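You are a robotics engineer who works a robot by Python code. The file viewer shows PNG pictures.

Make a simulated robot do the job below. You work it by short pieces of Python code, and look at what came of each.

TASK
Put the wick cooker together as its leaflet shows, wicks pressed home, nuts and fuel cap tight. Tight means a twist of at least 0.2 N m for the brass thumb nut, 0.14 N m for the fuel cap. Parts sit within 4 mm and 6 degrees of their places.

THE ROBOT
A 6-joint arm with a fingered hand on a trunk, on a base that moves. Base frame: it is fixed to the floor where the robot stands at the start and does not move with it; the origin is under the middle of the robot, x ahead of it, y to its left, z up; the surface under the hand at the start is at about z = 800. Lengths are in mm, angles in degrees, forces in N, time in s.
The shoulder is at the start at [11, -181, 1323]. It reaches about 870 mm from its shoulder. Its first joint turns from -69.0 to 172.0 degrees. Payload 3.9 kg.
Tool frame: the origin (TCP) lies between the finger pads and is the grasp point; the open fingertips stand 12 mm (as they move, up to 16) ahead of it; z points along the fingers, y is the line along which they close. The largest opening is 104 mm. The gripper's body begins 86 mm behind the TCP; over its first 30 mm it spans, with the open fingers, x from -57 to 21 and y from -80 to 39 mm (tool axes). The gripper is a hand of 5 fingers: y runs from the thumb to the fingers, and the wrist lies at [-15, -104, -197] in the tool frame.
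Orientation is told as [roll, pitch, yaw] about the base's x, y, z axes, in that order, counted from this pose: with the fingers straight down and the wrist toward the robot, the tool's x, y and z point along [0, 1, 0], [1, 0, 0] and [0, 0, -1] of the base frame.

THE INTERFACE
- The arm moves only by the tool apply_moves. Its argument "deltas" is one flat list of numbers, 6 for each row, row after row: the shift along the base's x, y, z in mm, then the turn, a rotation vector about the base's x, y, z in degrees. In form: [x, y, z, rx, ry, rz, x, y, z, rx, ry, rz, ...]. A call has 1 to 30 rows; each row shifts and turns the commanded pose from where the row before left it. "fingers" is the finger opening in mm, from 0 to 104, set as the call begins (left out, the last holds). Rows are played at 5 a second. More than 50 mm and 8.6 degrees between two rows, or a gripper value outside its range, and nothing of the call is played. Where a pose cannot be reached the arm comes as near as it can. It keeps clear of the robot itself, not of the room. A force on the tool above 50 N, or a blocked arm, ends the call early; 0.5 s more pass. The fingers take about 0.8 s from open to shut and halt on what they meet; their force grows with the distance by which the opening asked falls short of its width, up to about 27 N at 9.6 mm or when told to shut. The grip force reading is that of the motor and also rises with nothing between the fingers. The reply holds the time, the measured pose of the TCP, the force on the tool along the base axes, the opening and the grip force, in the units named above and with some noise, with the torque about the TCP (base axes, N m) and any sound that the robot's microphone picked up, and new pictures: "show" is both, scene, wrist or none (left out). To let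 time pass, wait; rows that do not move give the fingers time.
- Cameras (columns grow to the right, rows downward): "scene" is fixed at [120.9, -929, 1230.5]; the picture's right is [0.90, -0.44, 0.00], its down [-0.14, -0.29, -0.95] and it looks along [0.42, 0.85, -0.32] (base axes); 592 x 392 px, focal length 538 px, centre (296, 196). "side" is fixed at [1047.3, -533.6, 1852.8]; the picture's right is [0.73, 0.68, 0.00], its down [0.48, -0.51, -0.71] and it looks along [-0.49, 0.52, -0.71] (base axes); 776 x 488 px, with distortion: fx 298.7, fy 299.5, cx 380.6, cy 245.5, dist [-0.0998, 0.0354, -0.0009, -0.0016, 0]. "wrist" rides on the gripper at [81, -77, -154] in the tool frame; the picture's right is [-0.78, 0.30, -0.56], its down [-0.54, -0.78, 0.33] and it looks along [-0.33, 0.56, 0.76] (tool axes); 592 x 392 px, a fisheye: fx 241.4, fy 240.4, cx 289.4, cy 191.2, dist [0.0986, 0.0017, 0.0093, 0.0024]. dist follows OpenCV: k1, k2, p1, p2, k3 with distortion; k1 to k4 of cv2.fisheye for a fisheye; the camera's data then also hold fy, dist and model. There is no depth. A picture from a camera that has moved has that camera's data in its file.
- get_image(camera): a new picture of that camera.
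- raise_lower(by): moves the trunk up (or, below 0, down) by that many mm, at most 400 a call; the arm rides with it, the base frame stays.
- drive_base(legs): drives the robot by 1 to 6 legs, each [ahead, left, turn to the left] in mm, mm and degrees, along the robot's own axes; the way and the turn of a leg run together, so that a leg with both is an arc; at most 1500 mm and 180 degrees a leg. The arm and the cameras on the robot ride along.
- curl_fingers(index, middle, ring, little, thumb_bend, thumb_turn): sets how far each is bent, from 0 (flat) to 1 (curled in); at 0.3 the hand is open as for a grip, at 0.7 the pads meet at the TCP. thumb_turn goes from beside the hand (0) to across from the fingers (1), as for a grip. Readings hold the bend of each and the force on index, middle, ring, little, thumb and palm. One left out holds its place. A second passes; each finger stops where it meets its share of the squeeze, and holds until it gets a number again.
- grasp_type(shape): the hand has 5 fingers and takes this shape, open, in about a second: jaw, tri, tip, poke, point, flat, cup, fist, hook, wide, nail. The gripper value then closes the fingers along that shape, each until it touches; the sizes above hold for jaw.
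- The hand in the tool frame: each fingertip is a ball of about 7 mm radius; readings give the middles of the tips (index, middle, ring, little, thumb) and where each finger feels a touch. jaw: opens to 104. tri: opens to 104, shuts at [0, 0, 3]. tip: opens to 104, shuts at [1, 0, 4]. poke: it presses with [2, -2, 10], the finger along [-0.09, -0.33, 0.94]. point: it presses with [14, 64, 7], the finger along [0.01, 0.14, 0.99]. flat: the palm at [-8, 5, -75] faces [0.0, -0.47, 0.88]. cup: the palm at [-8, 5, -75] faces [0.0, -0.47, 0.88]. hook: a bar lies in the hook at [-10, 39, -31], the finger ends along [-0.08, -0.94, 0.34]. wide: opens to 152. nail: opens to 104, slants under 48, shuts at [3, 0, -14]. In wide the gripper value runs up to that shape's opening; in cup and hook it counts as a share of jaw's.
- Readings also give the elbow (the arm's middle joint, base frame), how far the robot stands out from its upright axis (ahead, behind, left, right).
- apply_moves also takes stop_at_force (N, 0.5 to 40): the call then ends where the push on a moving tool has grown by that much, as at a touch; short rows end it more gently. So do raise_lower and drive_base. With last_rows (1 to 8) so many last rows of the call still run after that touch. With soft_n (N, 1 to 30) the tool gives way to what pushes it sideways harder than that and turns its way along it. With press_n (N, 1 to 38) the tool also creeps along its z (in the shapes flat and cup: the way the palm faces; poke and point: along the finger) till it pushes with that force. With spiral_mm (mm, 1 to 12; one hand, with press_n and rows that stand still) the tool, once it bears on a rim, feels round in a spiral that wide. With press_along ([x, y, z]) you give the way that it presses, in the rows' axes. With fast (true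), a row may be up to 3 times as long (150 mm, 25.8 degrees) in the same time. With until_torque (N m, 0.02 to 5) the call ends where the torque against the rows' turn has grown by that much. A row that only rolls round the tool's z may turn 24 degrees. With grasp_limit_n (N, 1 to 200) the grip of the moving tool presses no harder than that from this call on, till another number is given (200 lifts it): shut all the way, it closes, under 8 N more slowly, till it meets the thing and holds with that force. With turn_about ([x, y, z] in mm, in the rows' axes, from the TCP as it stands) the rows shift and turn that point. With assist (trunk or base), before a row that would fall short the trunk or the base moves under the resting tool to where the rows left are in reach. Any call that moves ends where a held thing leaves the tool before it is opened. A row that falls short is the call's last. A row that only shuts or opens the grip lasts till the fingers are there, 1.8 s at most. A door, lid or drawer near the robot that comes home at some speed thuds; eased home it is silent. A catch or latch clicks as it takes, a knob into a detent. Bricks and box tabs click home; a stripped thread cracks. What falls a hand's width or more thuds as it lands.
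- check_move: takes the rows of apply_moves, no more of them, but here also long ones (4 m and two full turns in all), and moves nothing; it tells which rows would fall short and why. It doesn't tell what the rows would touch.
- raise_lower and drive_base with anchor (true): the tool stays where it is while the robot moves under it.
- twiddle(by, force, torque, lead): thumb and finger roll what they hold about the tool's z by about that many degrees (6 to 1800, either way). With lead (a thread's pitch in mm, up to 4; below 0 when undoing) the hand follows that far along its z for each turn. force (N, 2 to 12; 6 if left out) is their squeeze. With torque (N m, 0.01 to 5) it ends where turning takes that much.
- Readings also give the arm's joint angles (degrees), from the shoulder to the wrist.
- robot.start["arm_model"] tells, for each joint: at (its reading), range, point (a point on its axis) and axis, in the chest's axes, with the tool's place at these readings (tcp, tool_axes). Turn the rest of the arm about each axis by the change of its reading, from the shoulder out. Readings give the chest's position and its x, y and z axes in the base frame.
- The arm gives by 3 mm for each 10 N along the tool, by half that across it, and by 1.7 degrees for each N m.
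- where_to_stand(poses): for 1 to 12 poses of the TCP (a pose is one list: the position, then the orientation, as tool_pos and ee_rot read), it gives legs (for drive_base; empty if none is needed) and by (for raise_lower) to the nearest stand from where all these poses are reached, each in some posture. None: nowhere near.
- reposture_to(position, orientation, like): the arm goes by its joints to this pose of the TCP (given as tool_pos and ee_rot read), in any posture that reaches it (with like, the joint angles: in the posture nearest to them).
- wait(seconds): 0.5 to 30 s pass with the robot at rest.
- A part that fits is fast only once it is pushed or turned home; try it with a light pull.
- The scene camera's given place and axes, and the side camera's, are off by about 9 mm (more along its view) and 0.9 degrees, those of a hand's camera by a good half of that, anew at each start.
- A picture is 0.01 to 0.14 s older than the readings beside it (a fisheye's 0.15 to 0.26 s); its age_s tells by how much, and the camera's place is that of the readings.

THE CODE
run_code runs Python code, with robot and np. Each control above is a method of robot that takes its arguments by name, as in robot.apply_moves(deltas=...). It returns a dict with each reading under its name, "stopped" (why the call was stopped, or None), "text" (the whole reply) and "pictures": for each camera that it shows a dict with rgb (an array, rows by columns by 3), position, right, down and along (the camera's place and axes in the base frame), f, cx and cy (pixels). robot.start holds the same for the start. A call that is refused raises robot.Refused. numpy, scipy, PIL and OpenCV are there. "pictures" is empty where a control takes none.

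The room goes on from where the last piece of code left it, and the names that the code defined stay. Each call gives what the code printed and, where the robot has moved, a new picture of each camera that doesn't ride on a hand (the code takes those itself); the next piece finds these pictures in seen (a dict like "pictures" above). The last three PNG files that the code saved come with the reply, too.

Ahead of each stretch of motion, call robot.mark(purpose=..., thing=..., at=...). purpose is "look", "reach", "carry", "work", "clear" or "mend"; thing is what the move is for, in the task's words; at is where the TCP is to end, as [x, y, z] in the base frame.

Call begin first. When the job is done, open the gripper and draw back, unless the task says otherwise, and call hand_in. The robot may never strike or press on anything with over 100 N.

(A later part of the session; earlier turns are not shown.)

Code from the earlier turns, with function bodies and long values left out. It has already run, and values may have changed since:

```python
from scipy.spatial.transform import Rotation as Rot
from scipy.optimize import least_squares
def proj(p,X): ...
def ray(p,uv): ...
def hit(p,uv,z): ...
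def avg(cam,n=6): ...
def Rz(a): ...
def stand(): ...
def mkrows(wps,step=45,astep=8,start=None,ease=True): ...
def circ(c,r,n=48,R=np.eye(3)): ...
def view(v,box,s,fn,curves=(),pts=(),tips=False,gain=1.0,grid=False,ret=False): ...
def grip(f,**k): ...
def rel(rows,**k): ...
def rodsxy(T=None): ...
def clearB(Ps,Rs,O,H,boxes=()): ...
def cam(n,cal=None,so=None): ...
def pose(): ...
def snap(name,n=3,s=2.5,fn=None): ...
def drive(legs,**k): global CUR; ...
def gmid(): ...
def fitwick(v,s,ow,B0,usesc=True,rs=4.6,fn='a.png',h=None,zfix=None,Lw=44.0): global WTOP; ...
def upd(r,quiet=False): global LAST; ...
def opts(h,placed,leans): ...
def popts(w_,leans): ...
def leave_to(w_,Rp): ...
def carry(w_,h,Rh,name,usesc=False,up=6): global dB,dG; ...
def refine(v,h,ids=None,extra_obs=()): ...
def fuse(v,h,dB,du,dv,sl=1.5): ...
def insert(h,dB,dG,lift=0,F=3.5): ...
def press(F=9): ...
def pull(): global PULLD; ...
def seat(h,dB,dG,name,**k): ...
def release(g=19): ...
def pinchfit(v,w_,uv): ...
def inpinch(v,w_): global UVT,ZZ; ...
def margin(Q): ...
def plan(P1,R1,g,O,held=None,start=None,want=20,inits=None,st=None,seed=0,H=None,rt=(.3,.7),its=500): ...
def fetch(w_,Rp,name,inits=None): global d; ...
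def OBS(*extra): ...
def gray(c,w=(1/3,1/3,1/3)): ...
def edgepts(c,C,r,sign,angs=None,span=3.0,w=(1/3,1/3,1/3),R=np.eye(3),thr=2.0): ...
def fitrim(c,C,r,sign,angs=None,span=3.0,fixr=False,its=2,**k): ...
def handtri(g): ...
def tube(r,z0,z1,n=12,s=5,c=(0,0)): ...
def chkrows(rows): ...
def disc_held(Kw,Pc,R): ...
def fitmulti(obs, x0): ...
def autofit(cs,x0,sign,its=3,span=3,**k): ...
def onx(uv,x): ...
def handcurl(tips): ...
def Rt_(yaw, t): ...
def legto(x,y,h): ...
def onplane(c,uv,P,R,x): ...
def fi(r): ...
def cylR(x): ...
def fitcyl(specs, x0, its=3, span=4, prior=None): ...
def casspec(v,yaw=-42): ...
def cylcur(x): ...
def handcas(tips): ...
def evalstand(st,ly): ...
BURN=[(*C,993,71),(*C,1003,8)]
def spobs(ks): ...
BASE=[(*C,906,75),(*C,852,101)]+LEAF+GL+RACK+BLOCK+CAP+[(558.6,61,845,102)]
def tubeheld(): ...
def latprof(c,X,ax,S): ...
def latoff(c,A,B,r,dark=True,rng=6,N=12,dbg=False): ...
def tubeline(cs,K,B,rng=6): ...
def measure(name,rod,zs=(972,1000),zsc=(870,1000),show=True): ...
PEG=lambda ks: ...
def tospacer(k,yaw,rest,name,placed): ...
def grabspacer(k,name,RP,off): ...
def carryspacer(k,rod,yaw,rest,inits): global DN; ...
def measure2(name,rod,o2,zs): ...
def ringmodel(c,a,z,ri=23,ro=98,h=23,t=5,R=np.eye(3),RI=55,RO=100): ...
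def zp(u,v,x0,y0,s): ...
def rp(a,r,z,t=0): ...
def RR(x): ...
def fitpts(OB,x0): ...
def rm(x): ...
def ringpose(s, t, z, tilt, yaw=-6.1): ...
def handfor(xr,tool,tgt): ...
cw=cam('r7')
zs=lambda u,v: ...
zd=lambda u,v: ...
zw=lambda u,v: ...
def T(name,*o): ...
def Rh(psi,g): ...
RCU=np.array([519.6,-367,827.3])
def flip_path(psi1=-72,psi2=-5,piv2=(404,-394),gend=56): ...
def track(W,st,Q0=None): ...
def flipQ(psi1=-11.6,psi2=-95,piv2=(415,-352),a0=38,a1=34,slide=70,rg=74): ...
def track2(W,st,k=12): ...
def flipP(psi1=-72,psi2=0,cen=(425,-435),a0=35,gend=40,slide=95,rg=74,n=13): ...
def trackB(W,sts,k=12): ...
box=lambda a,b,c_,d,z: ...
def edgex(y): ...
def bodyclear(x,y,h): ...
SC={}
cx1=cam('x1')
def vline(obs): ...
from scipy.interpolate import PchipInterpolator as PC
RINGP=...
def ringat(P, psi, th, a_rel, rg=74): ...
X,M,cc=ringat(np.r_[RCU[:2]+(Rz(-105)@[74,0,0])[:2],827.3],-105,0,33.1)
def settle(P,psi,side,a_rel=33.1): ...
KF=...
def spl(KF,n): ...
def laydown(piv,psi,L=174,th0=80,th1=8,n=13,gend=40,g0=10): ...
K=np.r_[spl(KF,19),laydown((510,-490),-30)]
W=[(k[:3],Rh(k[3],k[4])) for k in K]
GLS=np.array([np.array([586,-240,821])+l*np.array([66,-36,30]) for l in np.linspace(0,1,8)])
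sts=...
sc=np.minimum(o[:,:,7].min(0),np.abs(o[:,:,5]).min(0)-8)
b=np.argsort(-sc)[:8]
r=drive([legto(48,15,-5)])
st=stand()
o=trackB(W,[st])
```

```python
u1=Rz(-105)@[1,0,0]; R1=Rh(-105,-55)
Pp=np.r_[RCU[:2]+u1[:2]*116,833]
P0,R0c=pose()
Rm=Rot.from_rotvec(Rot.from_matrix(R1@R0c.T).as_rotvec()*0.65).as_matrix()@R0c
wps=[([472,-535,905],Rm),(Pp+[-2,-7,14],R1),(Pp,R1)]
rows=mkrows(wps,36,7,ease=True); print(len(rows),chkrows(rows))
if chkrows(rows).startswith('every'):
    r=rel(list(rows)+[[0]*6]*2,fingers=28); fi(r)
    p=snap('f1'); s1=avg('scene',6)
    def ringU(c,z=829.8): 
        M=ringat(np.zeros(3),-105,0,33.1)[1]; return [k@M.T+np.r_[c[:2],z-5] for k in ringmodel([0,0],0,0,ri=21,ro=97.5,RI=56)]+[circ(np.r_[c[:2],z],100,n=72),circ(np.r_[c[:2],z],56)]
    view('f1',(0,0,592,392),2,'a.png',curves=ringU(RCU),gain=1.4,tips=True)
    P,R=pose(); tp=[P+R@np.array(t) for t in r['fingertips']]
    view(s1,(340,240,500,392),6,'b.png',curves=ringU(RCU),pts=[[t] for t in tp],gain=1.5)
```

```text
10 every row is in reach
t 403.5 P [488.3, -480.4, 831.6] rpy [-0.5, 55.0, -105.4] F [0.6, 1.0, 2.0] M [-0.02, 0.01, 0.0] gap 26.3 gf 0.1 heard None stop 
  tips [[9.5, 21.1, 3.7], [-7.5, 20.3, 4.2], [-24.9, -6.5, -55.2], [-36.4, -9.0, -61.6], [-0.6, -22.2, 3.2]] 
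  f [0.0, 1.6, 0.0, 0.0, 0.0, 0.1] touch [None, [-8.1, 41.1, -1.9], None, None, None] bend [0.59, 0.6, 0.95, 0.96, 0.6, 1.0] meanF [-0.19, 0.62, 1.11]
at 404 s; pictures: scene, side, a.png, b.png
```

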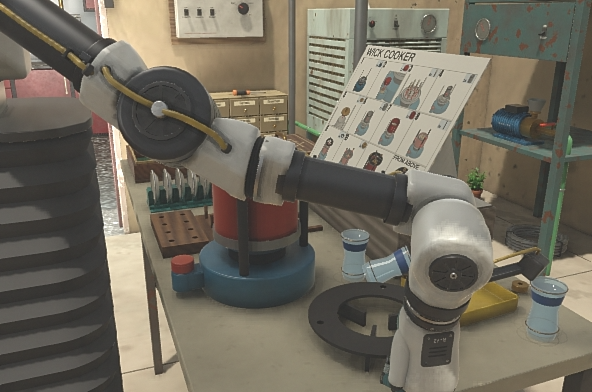

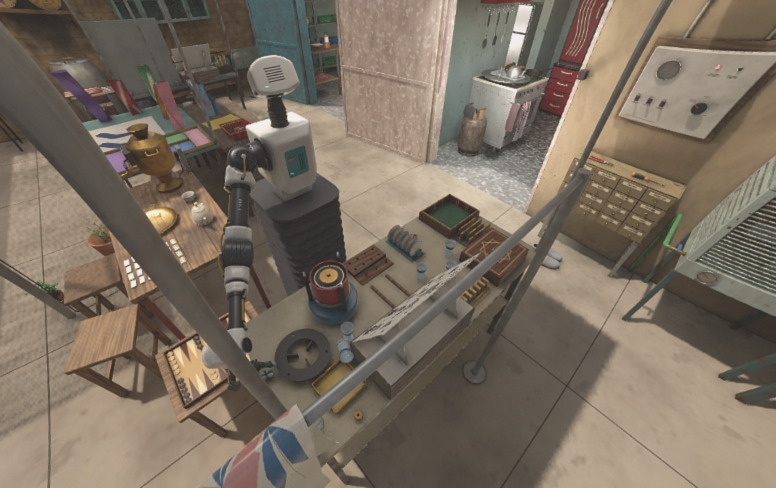

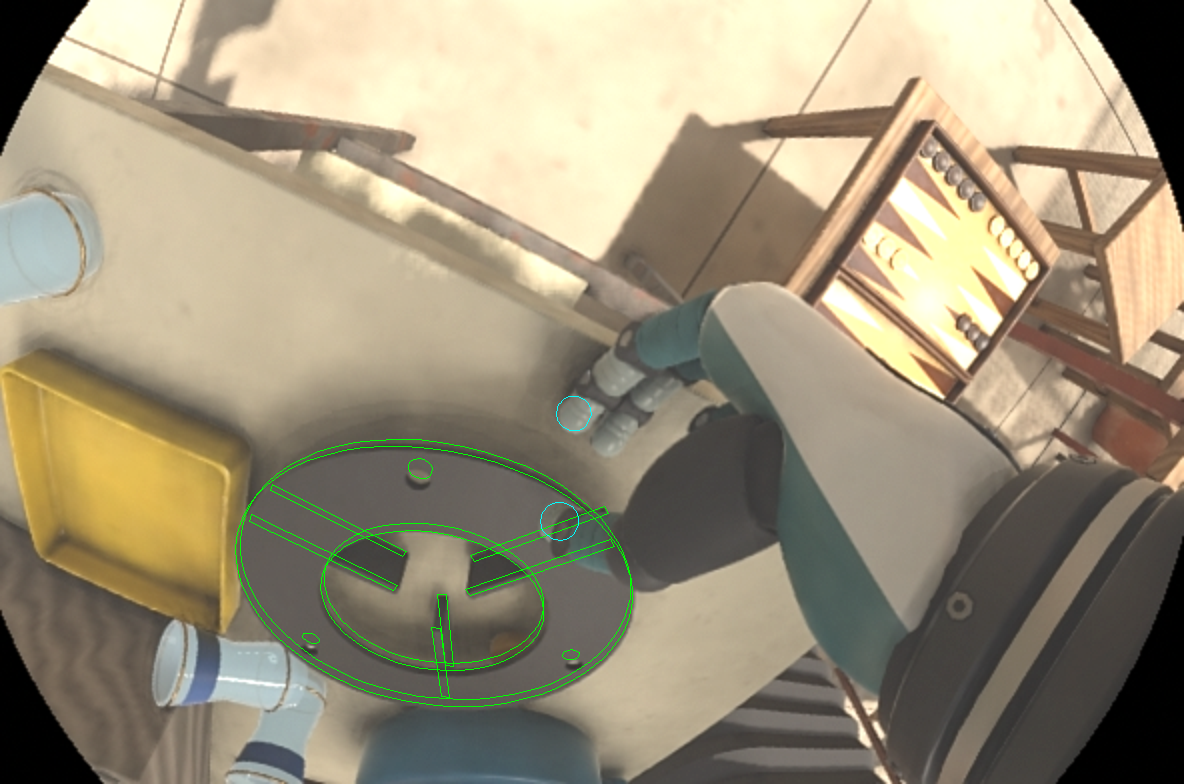

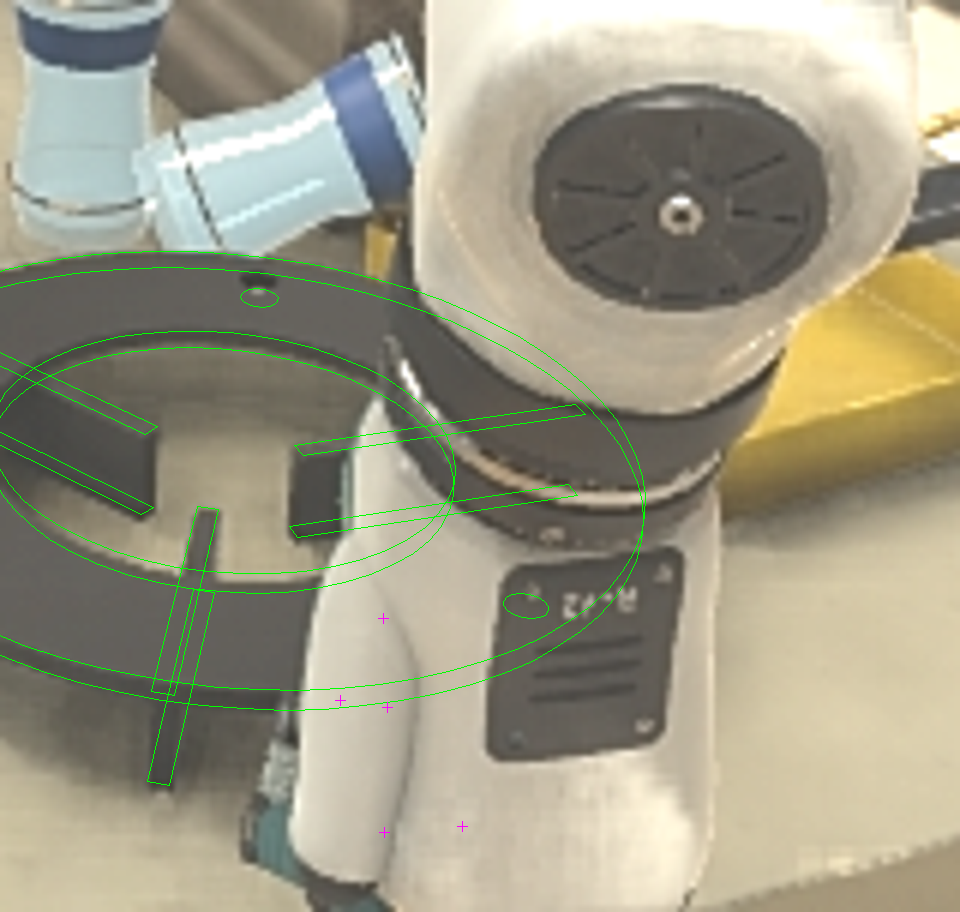

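```python
P,R=pose(); Pg=np.r_[RCU[:2]+u1[:2]*75,833.0]; d=Pg-P; print(d)
r=rel([[d[0]*.2,d[1]*.2,d[2]],[d[0]*.3,d[1]*.3,0],[d[0]*.3,d[1]*.3,0],[d[0]*.2,d[1]*.2,0],[0,0,0],[0,0,0]],stop_at_force=3); fi(r)
p=snap('f2')
view('f2',(120,130,400,392),4,'a.png',curves=ringU(RCU),gain=1.6,tips=True)
```

```text
[11.9 41.   1.4]
t 406.6 P [501.1, -437.7, 833.5] rpy [-0.5, 55.0, -105.3] F [0.4, 0.5, 0.4] M [0.02, 0.03, 0.01] gap 26.2 gf 0.0 heard None stop 
  tips [[9.5, 21.1, 3.7], [-8.3, 20.5, 4.2], [-24.9, -6.5, -55.2], [-36.4, -9.0, -61.6], [-0.6, -22.2, 3.2]] 
  f [0.1, 0.1, 0.2, 0.0, 0.0, 0.0] touch None bend [0.59, 0.59, 0.95, 0.96, 0.6, 1.0] meanF [0.14, 0.08, -0.09]
at 407 s; pictures: scene, side, a.png
```

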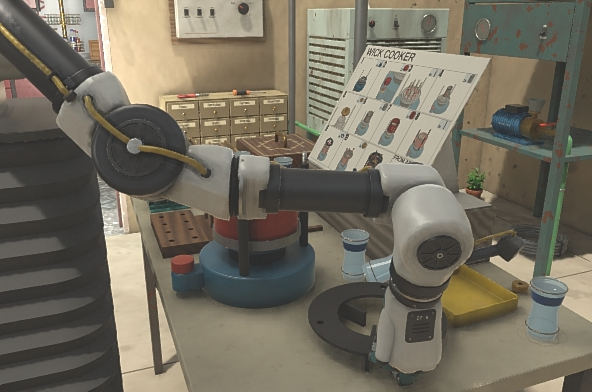

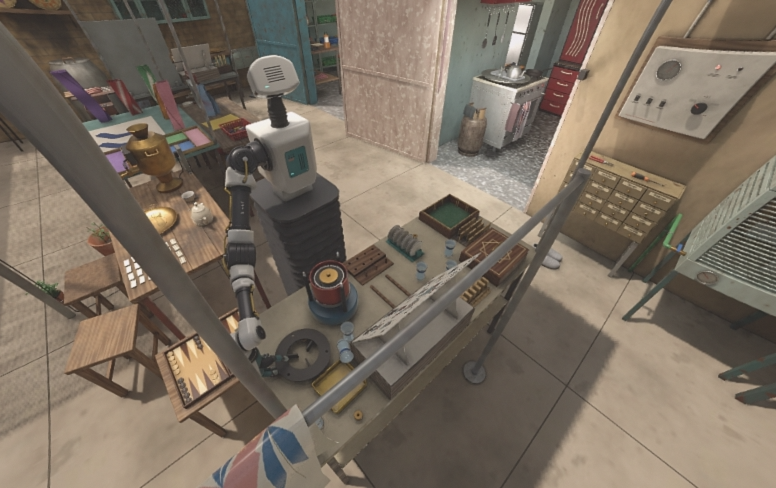

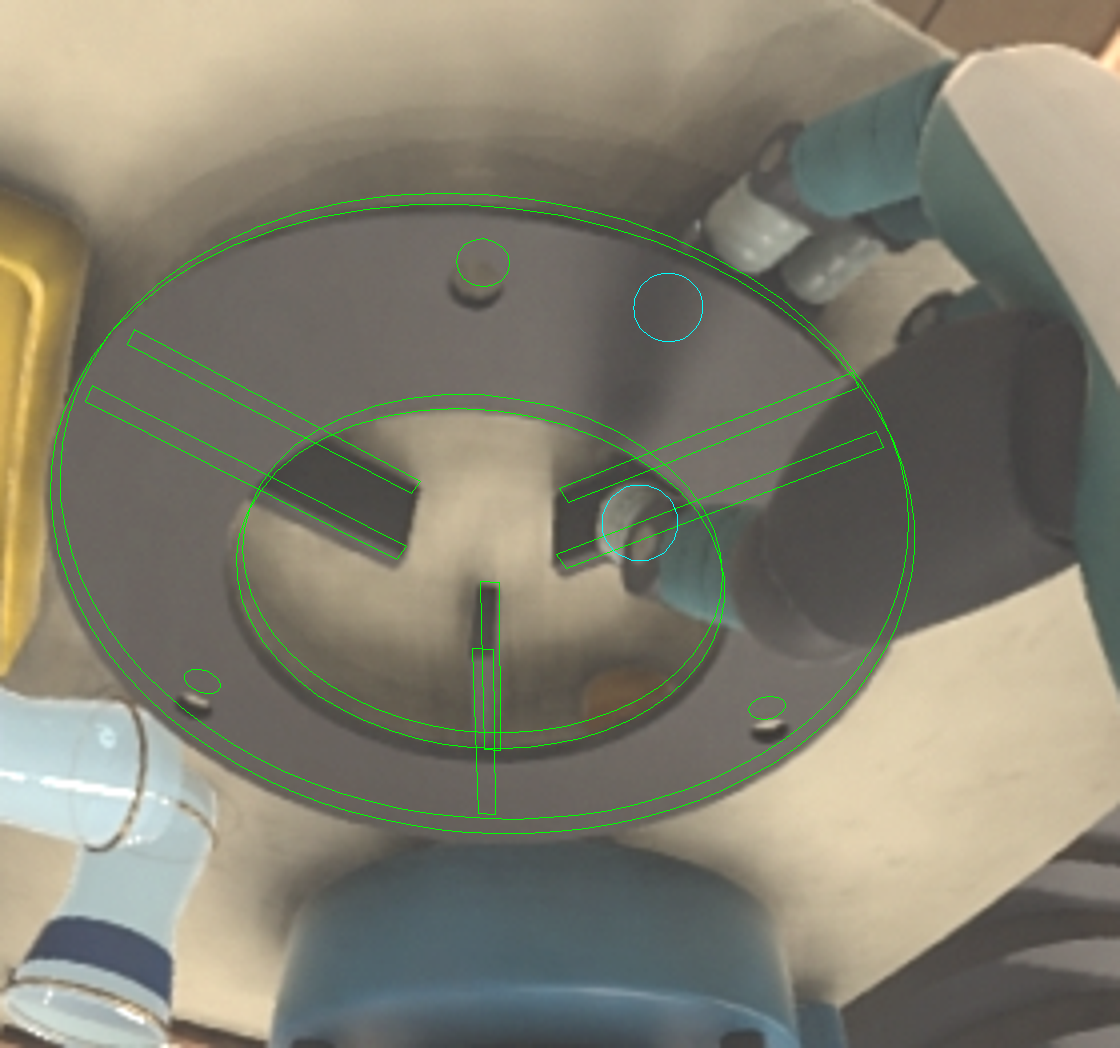

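```python
r=grip(0,grasp_limit_n=20); fi(r)
p=snap('f3')
view('f3',(120,130,400,392),4,'a.png',curves=ringU(RCU),gain=1.6,tips=True)
```

```text
t 408.3 P [501.1, -436.7, 833.6] rpy [-0.4, 55.2, -105.4] F [-0.2, 0.5, 0.5] M [0.18, -0.06, 0.04] gap 6.6 gf 20.2 heard None stop 
  tips [[8.1, 12.0, 2.8], [-7.9, 11.3, 4.0], [-24.8, -6.7, -60.3], [-35.1, -8.8, -64.9], [-0.8, -5.1, 2.2]] 
  f [8.9, 8.8, 0.0, 0.0, 16.9, 0.0] touch [[9.7, 20.5, -16.8], [-8.0, 6.8, 2.4], None, None, [0.2, -0.3, 5.0]] bend [0.67, 0.67, 0.98, 0.99, 0.71, 1.0] meanF [0.0, -0.28, -0.58]
at 408 s; pictures: scene, side, a.png
```

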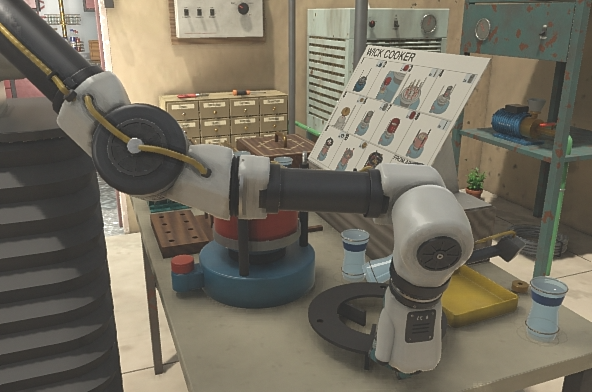

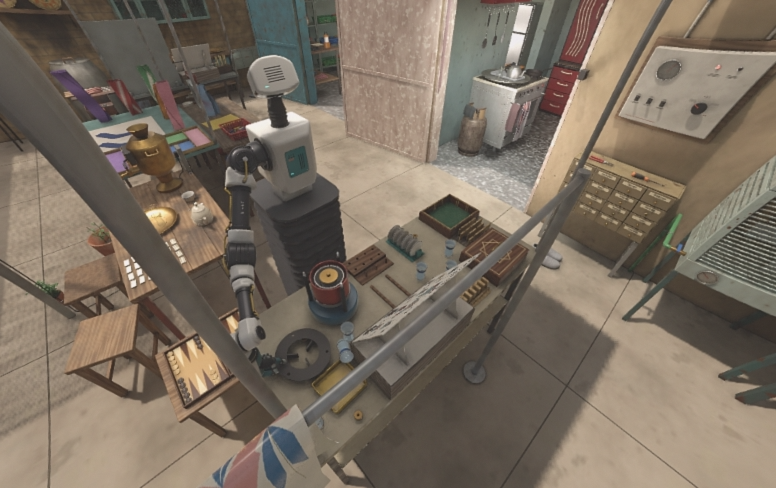

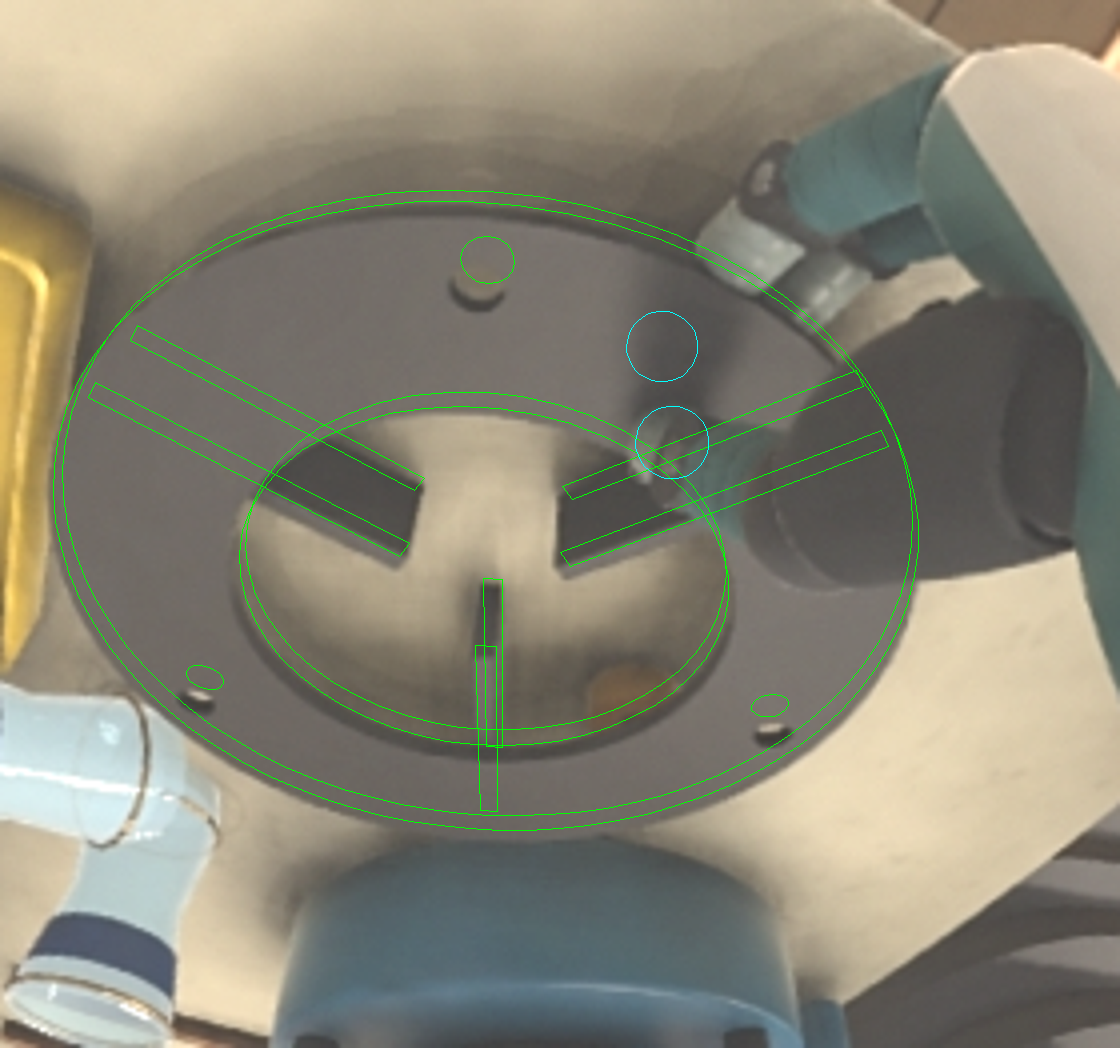

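```python
def rows_to(K,P0=None,R0_=None):
    if P0 is None: P0,R0_=pose()
    rows=[]
    for k in K:
        R=Rh(k[3],k[4]); rows.append(np.r_[k[:3]-P0,Rot.from_matrix(R@R0_.T).as_rotvec(degrees=True)]); P0,R0_=k[:3],R
    return rows
K1=np.array([[501,-437.5,840,-105,-55],[502,-438.5,853,-104.7,-54.5],[504,-440,870,-104,-53],[507,-442,888,-103,-51],[509,-444,904,-101.5,-48],[510,-445.5,915,-100,-45]])
rows=rows_to(K1)+[np.zeros(6)]*2; print(chkrows(rows))
r=rel(rows); fi(r)
p=snap('f4'); s1=avg('scene',4)
view('f4',(100,130,400,392),3.6,'a.png',gain=1.6,tips=True)
```

```text
every row is in reach
t 410.9 P [509.6, -448.4, 915.7] rpy [0.1, 45.0, -100.1] F [-0.1, -1.1, -2.2] M [-0.05, -0.04, -0.07] gap 6.2 gf 20.0 heard None stop 
  tips [[8.9, 12.6, 2.8], [-8.7, 9.6, 2.6], [-24.7, -4.2, -66.5], [-37.8, -4.9, -71.3], [1.2, -3.8, 1.7]] 
  f [7.2, 8.7, 0.0, 0.0, 14.2, 0.0] touch [[9.0, 8.6, 2.7], [-7.8, 4.8, 2.3], None, None, [0.5, 1.1, 2.0]] bend [0.67, 0.69, 1.0, 1.0, 0.71, 1.0] meanF [0.16, -0.11, -2.51]
at 411 s; pictures: scene, side, a.png
```

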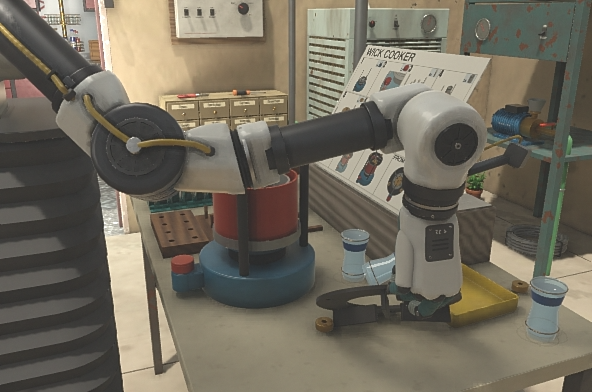

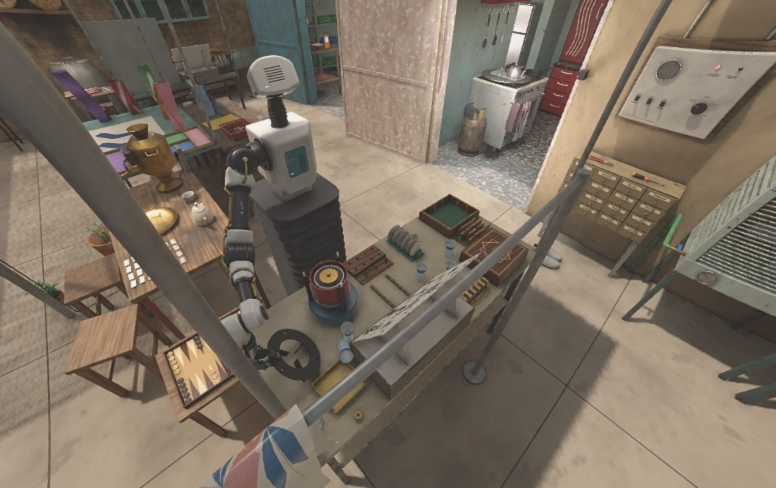

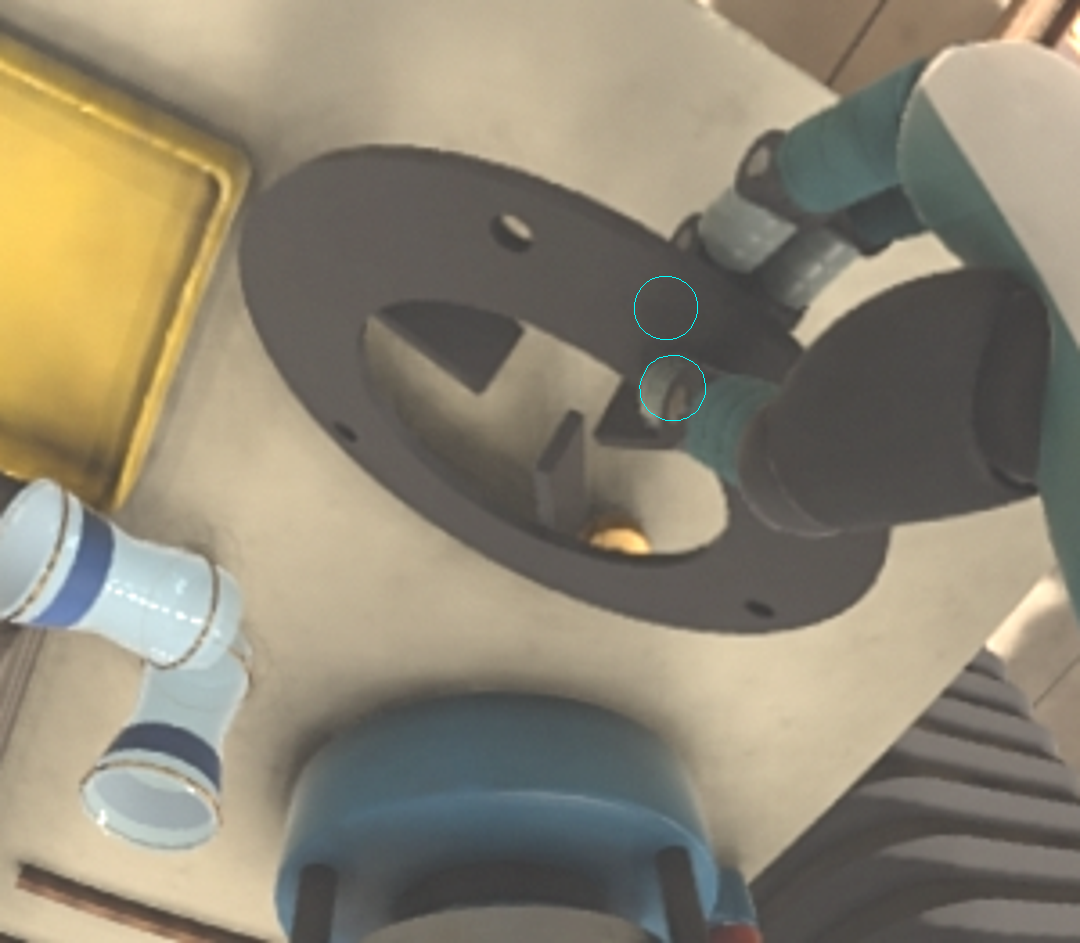

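```python
def fit6(OB,c0,M0):
    f=lambda x:np.concatenate([proj(c,[c0+x[:3]+Rot.from_rotvec(x[3:],degrees=True).as_matrix()@M0@X])[0]-uv for c,uv,X in OB])
    s=least_squares(f,np.zeros(6),loss='soft_l1',f_scale=0.7); print('res',np.round(s.fun,1).tolist()); return c0+s.x[:3],Rot.from_rotvec(s.x[3:],degrees=True).as_matrix()@M0
def rm2(cc,M): return [k@M.T+cc for k in ringmodel([0,0],0,0,ri=21,ro=97.5,RI=56)+[circ([0,0,-5],100,n=72),circ([0,0,-5],56)]]
def report(c,cc,M):
    P,R=c['tool']
    for i in (0,1,4):
        q=M.T@(P+R@np.array(c['tips'][i])-cc); print('tip',i,'r %.1f ang %.1f z %.1f'%(np.hypot(*q[:2]),np.degrees(np.arctan2(q[1],q[0])),q[2]))
    X=(RINGP-[0,0,2.5])@M.T+cc; print('centre',cc.round(1),'normal',M[:,2].round(3),'tilt from upside down %.1f'%np.degrees(np.arccos(-M[2,2])),'low',X[X[:,2].argmin()].round(1))
c=cam('f4'); z4=lambda u,v:zp(u,v,100,130,3.6)
_,M0,c0=ringat(c['tool'][0],-100,36,33.1)
cc,M=fit6([(c,z4(513,233),rp(0,86,-5)),(c,z4(760,608),rp(120,86,-5)),(c,z4(345,432),rp(240,86,-5)),(c,z4(482,392),rp(300,21,23)),(c,z4(525,330),rp(300,21,0)),(c,z4(598,441),rp(60,21,23))],c0,M0)
report(c,cc,M)
print('nut',hit(c,z4(620,548),813))
view('f4',(100,130,400,392),3.6,'a.png',curves=rm2(cc,M),gain=1.6,tips=True)
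view(s1,(300,250,470,360),7,'b.png',curves=rm2(cc,M),gain=1.6)
```

```text
res [-0.0, 0.1, -5.6, 0.1, 0.1, 0.9, 9.1, -14.2, -13.4, 17.6, 6.4, -16.2]
tip 0 r 87.0 ang 25.4 z -3.6
tip 1 r 85.9 ang 37.2 z -3.0
tip 4 r 84.6 ang 32.6 z -18.1
centre [ 517.  -385.6  853.1] normal [-0.3 -0.5 -0.8] tilt from upside down 37.9 low [ 553.5 -315.6  791.7]
nut [ 454.5 -329.9  813. ]
at 411 s; pictures: a.png, b.png
```

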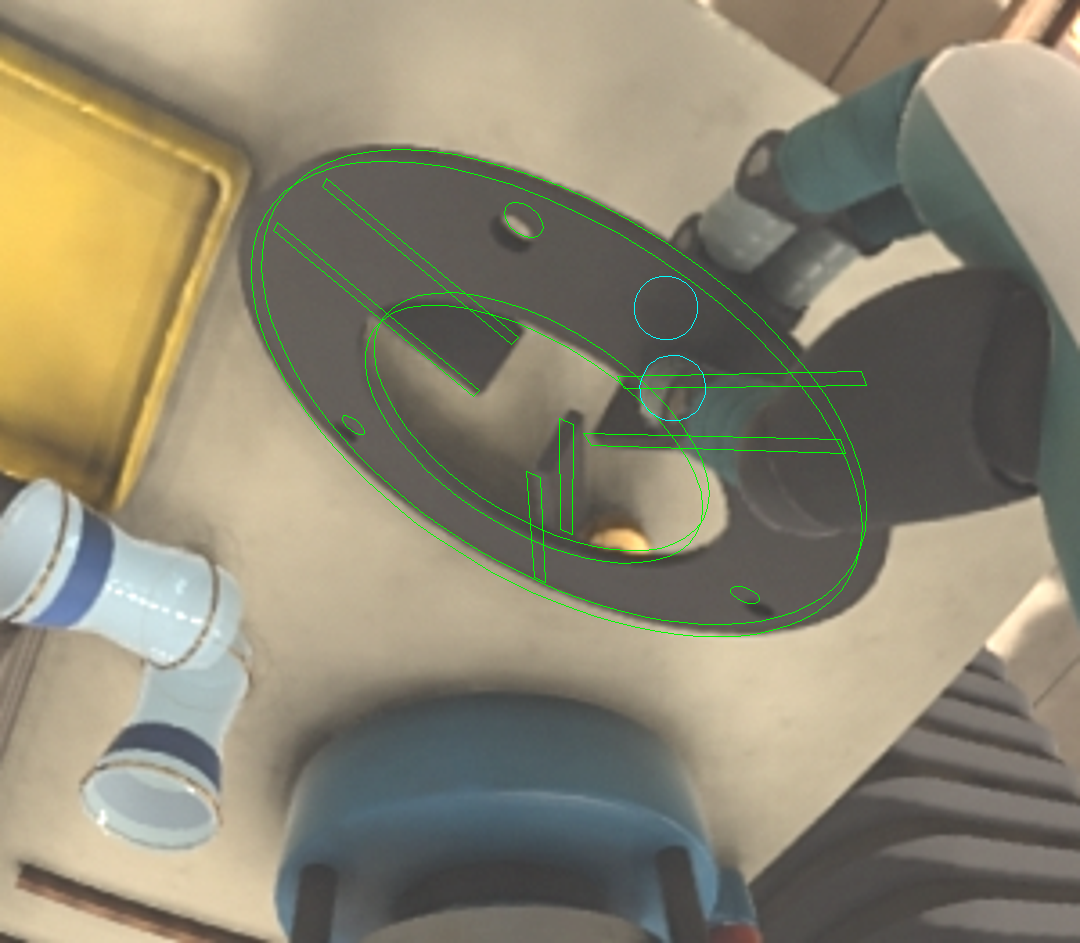

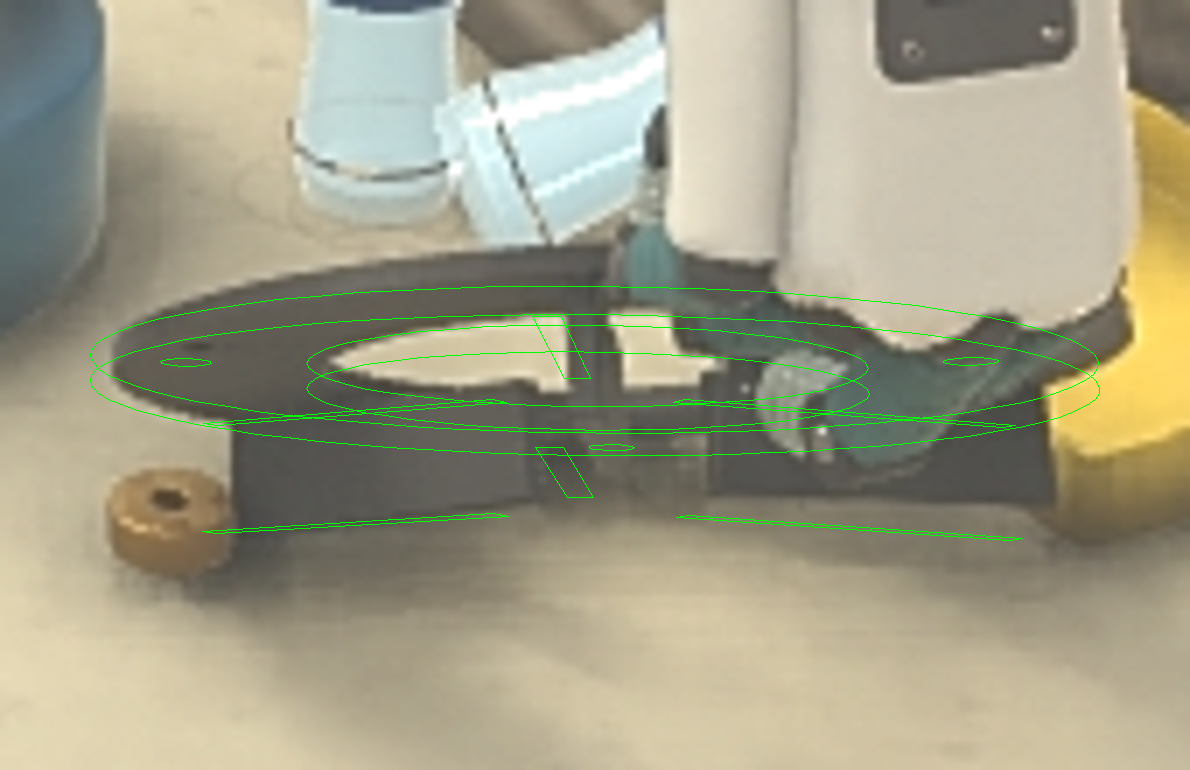

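```python
cc,M=fit6([(c,z4(513,233),rp(0,86,-5)),(c,z4(760,608),rp(120,86,-5)),(c,z4(345,432),rp(240,86,-5)),(c,z4(482,392),rp(300,21,0)),(c,z4(525,330),rp(300,21,23)),(c,z4(598,441),rp(60,21,0))],c0,M0)
report(c,cc,M)
view('f4',(100,130,400,392),3.6,'a.png',curves=rm2(cc,M),gain=1.6,tips=True)
view(s1,(300,250,470,360),7,'b.png',curves=rm2(cc,M),gain=1.6)
print('nut',hit(cam(s1),zp(168,498,300,250,7),813))
```

```text
res [0.1, -0.1, 0.1, 0.1, 0.3, -0.5, -0.3, -0.0, -1.3, 1.1, 0.4, -0.2]
tip 0 r 73.7 ang 24.9 z 5.5
tip 1 r 72.8 ang 38.9 z 5.5
tip 4 r 72.0 ang 33.0 z -9.4
centre [ 518.2 -393.3  865. ] normal [-0.3 -0.6 -0.8] tilt from upside down 39.7 low [ 554.3 -325.3  801.1]
nut [ 454.9 -325.5  813. ]
at 411 s; pictures: a.png, b.png
```

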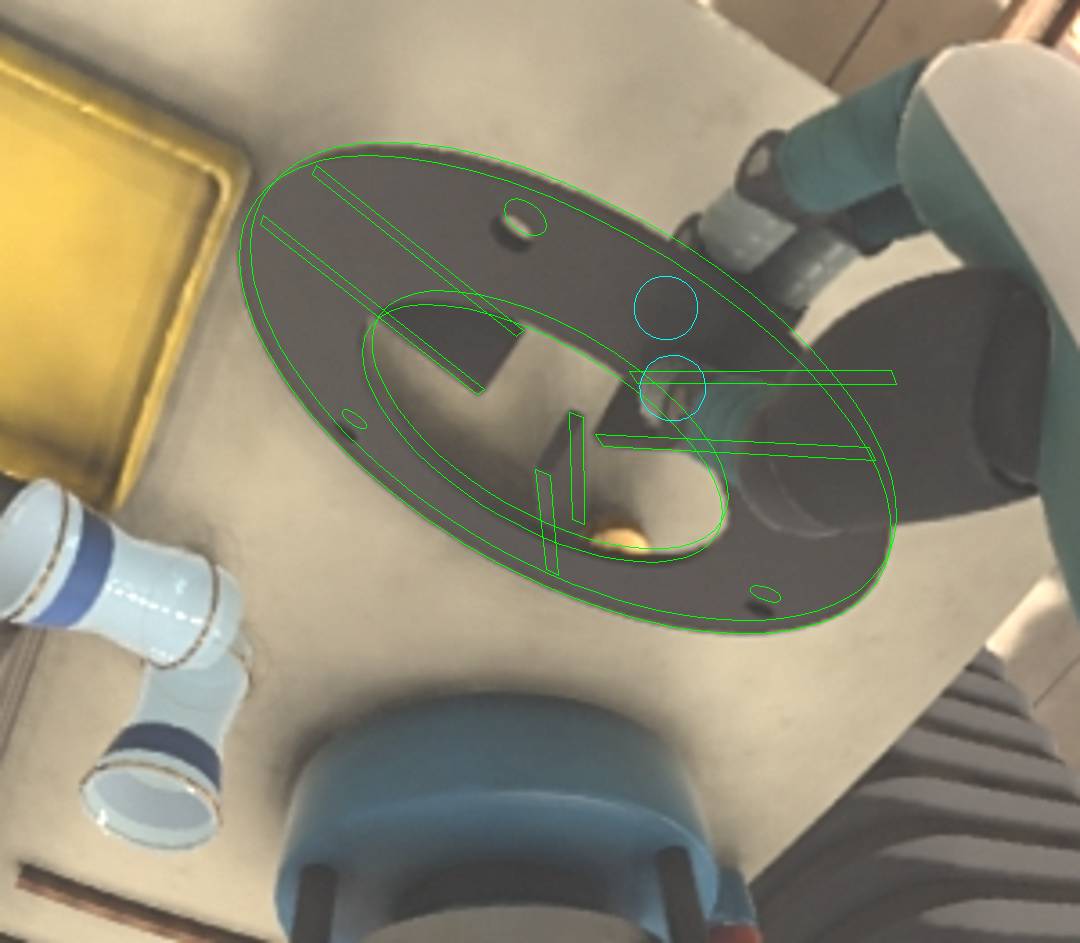

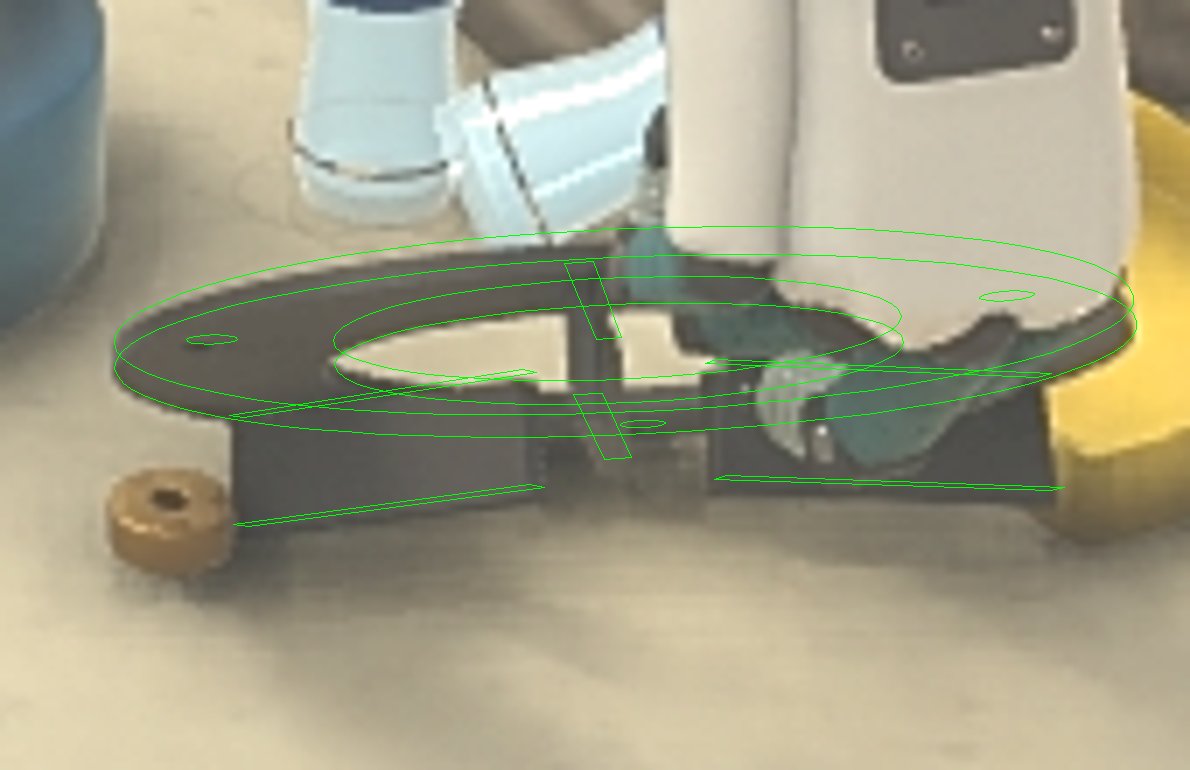

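```python
P,R=pose()
KF=np.array([[*P,-100,-45],[510,-454,950,-90,-28],[510,-467,975,-70,-9],[510,-481,987,-48,3],[508,-489,984,-32,10]])
K2=spl(KF,14)[1:]
rows=rows_to(K2)+[np.zeros(6)]*2; print(chkrows(rows),np.abs(np.array(rows)).max(0), np.linalg.norm(np.array(rows)[:,3:],axis=1).max())
if chkrows(rows).startswith('every'):
    r=rel(rows); fi(r)
    p=snap('f5'); s1=avg('scene',4)
    view('f5',(100,100,400,392),3.4,'a.png',gain=1.6,tips=True)
    view(s1,(300,150,500,392),4,'b.png',gain=1.6)
```

```text
every row is in reach [ 0.9  4.7 11.6  6.2  2.   7.1] 8.97001822124358
Traceback (most recent call last):
  File "code226", line 6, in <module>
    r=rel(rows); fi(r)
  File "code21", line 3, in rel
    rows=[list(r)+[0]*(6-len(r)) for r in rows]; return upd(robot.apply_moves(deltas=flat(rows),**k))
                                                            ~~~~~~~~~~~~~~~~~^^^^^^^^^^^^^^^^^^^^^^^
Refused: row 5 steps farther than a row can; nothing moved
at 411 s; pictures: scene, side
```

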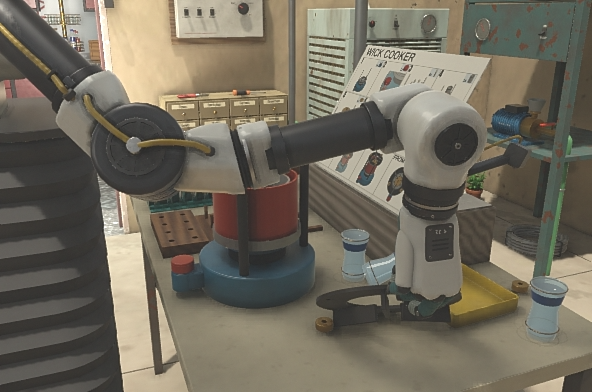

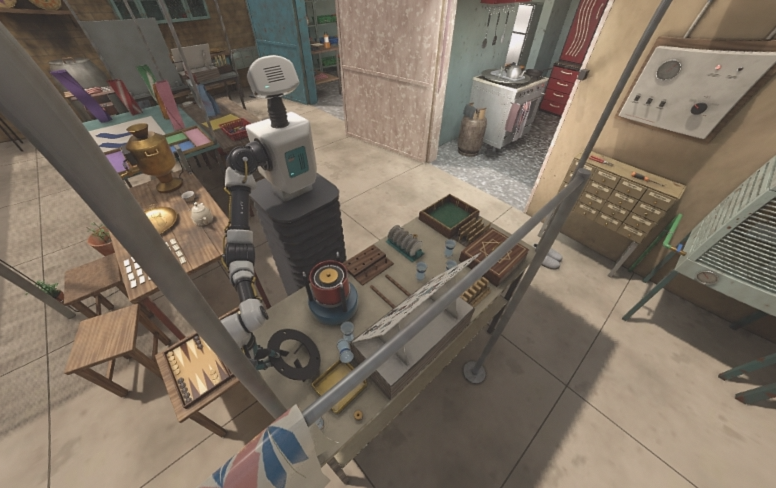

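```python
s=np.arange(len(KF)); n=17; e=np.linspace(0,1,n+1); e=0.7*e+0.3*(3*e**2-2*e**3)
K2=PC(s,KF)(e*s[-1])[1:]
rows=rows_to(K2)+[np.zeros(6)]*2; print(chkrows(rows), np.linalg.norm(np.array(rows)[:,3:],axis=1).max())
if chkrows(rows).startswith('every'):
    r=rel(rows); fi(r)
    p=snap('f5'); s1=avg('scene',4)
    view('f5',(100,100,400,392),3.4,'a.png',gain=1.6,tips=True)
    view(s1,(300,150,500,392),4,'b.png',gain=1.6)
```

```text
every row is in reach 7.791005943974292
t 414.8 P [507.7, -487.9, 985.1] rpy [0.1, -10.1, -31.8] F [-0.2, 0.6, -3.8] M [-0.02, 0.02, 0.01] gap 6.2 gf 20.3 heard None stop 
  tips [[8.9, 12.6, 2.8], [-9.0, 10.4, 2.4], [-24.7, -4.2, -66.5], [-37.8, -4.9, -71.3], [-1.6, -4.5, 0.8]] 
  f [6.0, 9.4, 0.0, 0.0, 15.5, 0.1] touch [[8.7, 6.8, 1.8], [-7.8, 6.7, 2.4], None, None, [-1.0, 1.3, 1.6]] bend [0.68, 0.68, 1.0, 1.0, 0.71, 1.0] meanF [0.25, 0.17, -3.66]
at 415 s; pictures: scene, side, a.png, b.png
```

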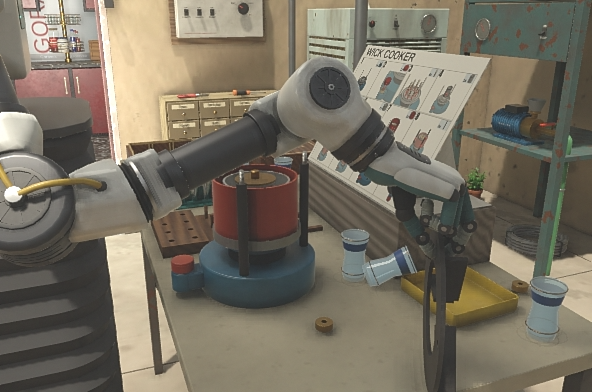

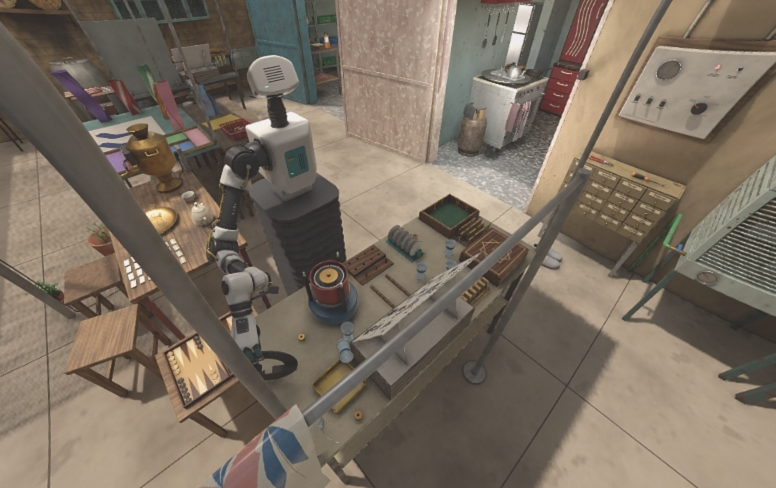

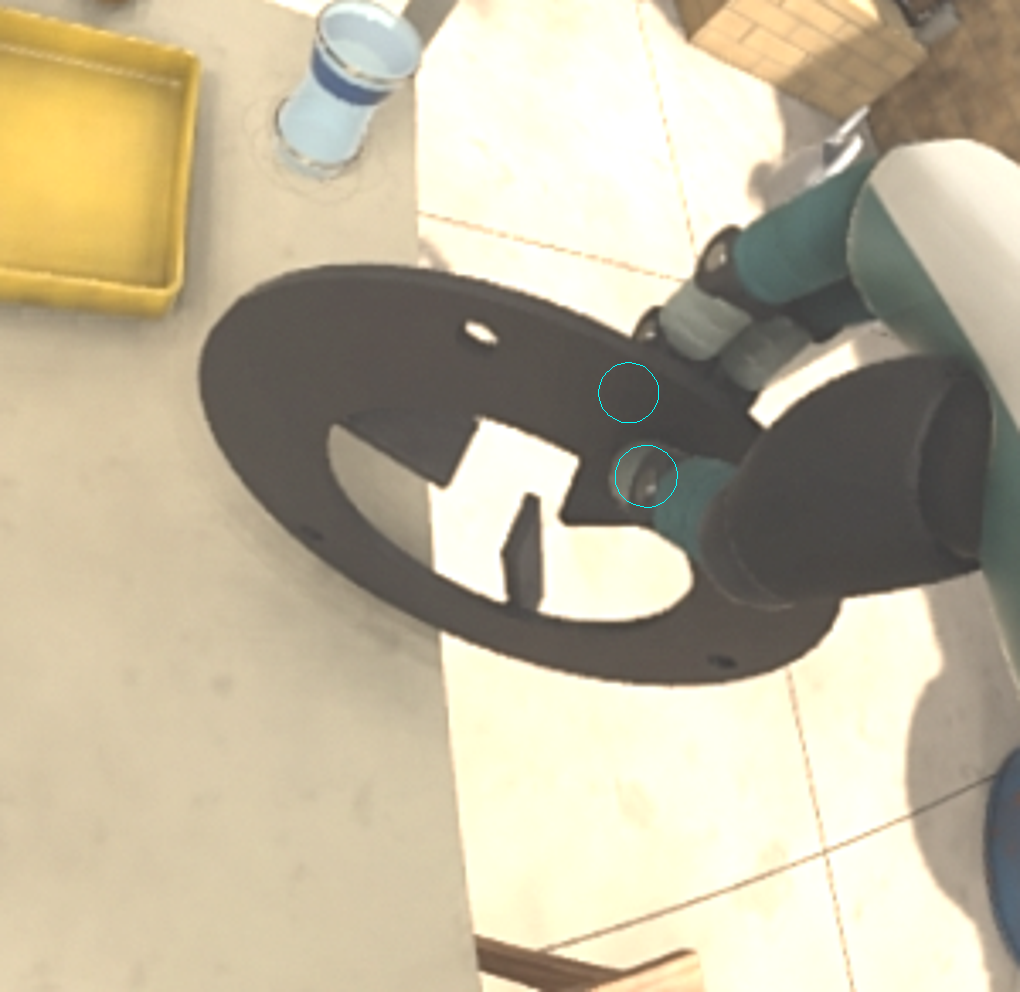

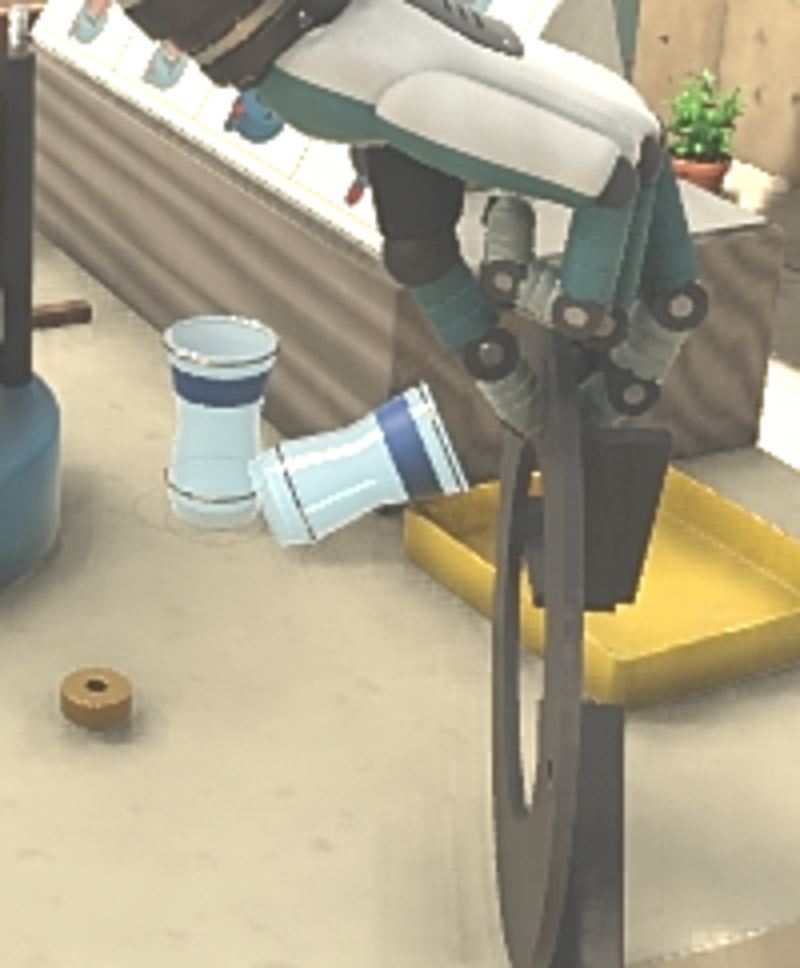

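```python
c=cam('f5'); z5=lambda u,v:zp(u,v,100,100,3.4); c1=cam(s1); zz=lambda u,v:zp(u,v,300,150,4)
_,M0,c0=ringat(c['tool'][0],-32,95,33.1)
cc,M=fit6([(c,z5(479,336),rp(0,86,-5)),(c,z5(721,661),rp(120,86,-5)),(c,z5(312,533),rp(240,86,-5)),(c,z5(443,487),rp(300,21,0)),(c,z5(478,418),rp(300,21,23)),(c,z5(563,521),rp(60,21,0)),(c,z5(579,458),rp(60,21,23)),(c1,zz(671,432),rp(60,97.5,23)),(c1,zz(623,706),rp(180,21,23))],c0,M0)
report(c,cc,M); print('normal az',np.degrees(np.arctan2(M[1,2],M[0,2])))
print([hit(c,z5(*u),801).round(0) for u in ((416,100),(418,250),(441,650),(478,980))])
view('f5',(100,100,400,392),3.4,'a.png',curves=rm2(cc,M),gain=1.6,tips=True)
view(s1,(300,150,500,392),4,'b.png',curves=rm2(cc,M),gain=1.6)
```

```text
res [0.0, -0.1, -0.1, -0.6, -0.0, -0.1, 0.6, -0.5, -0.9, 2.6, -0.2, -0.3, 2.2, 0.0, -0.3, -0.1, -0.7, 0.4]
tip 0 r 76.4 ang 25.2 z 4.1
tip 1 r 75.9 ang 38.8 z 3.1
tip 4 r 74.6 ang 34.0 z -12.3
centre [ 513.2 -493.3  908.2] normal [ 0.8 -0.6  0. ] tilt from upside down 90.2 low [ 511.8 -487.3  808.2]
normal az -35.86205562927781
[array([ 784., -546.,  801.]), array([ 680., -536.,  801.]), array([ 487., -517.,  801.]), array([ 359., -504.,  801.])]
at 415 s; pictures: a.png, b.png
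```

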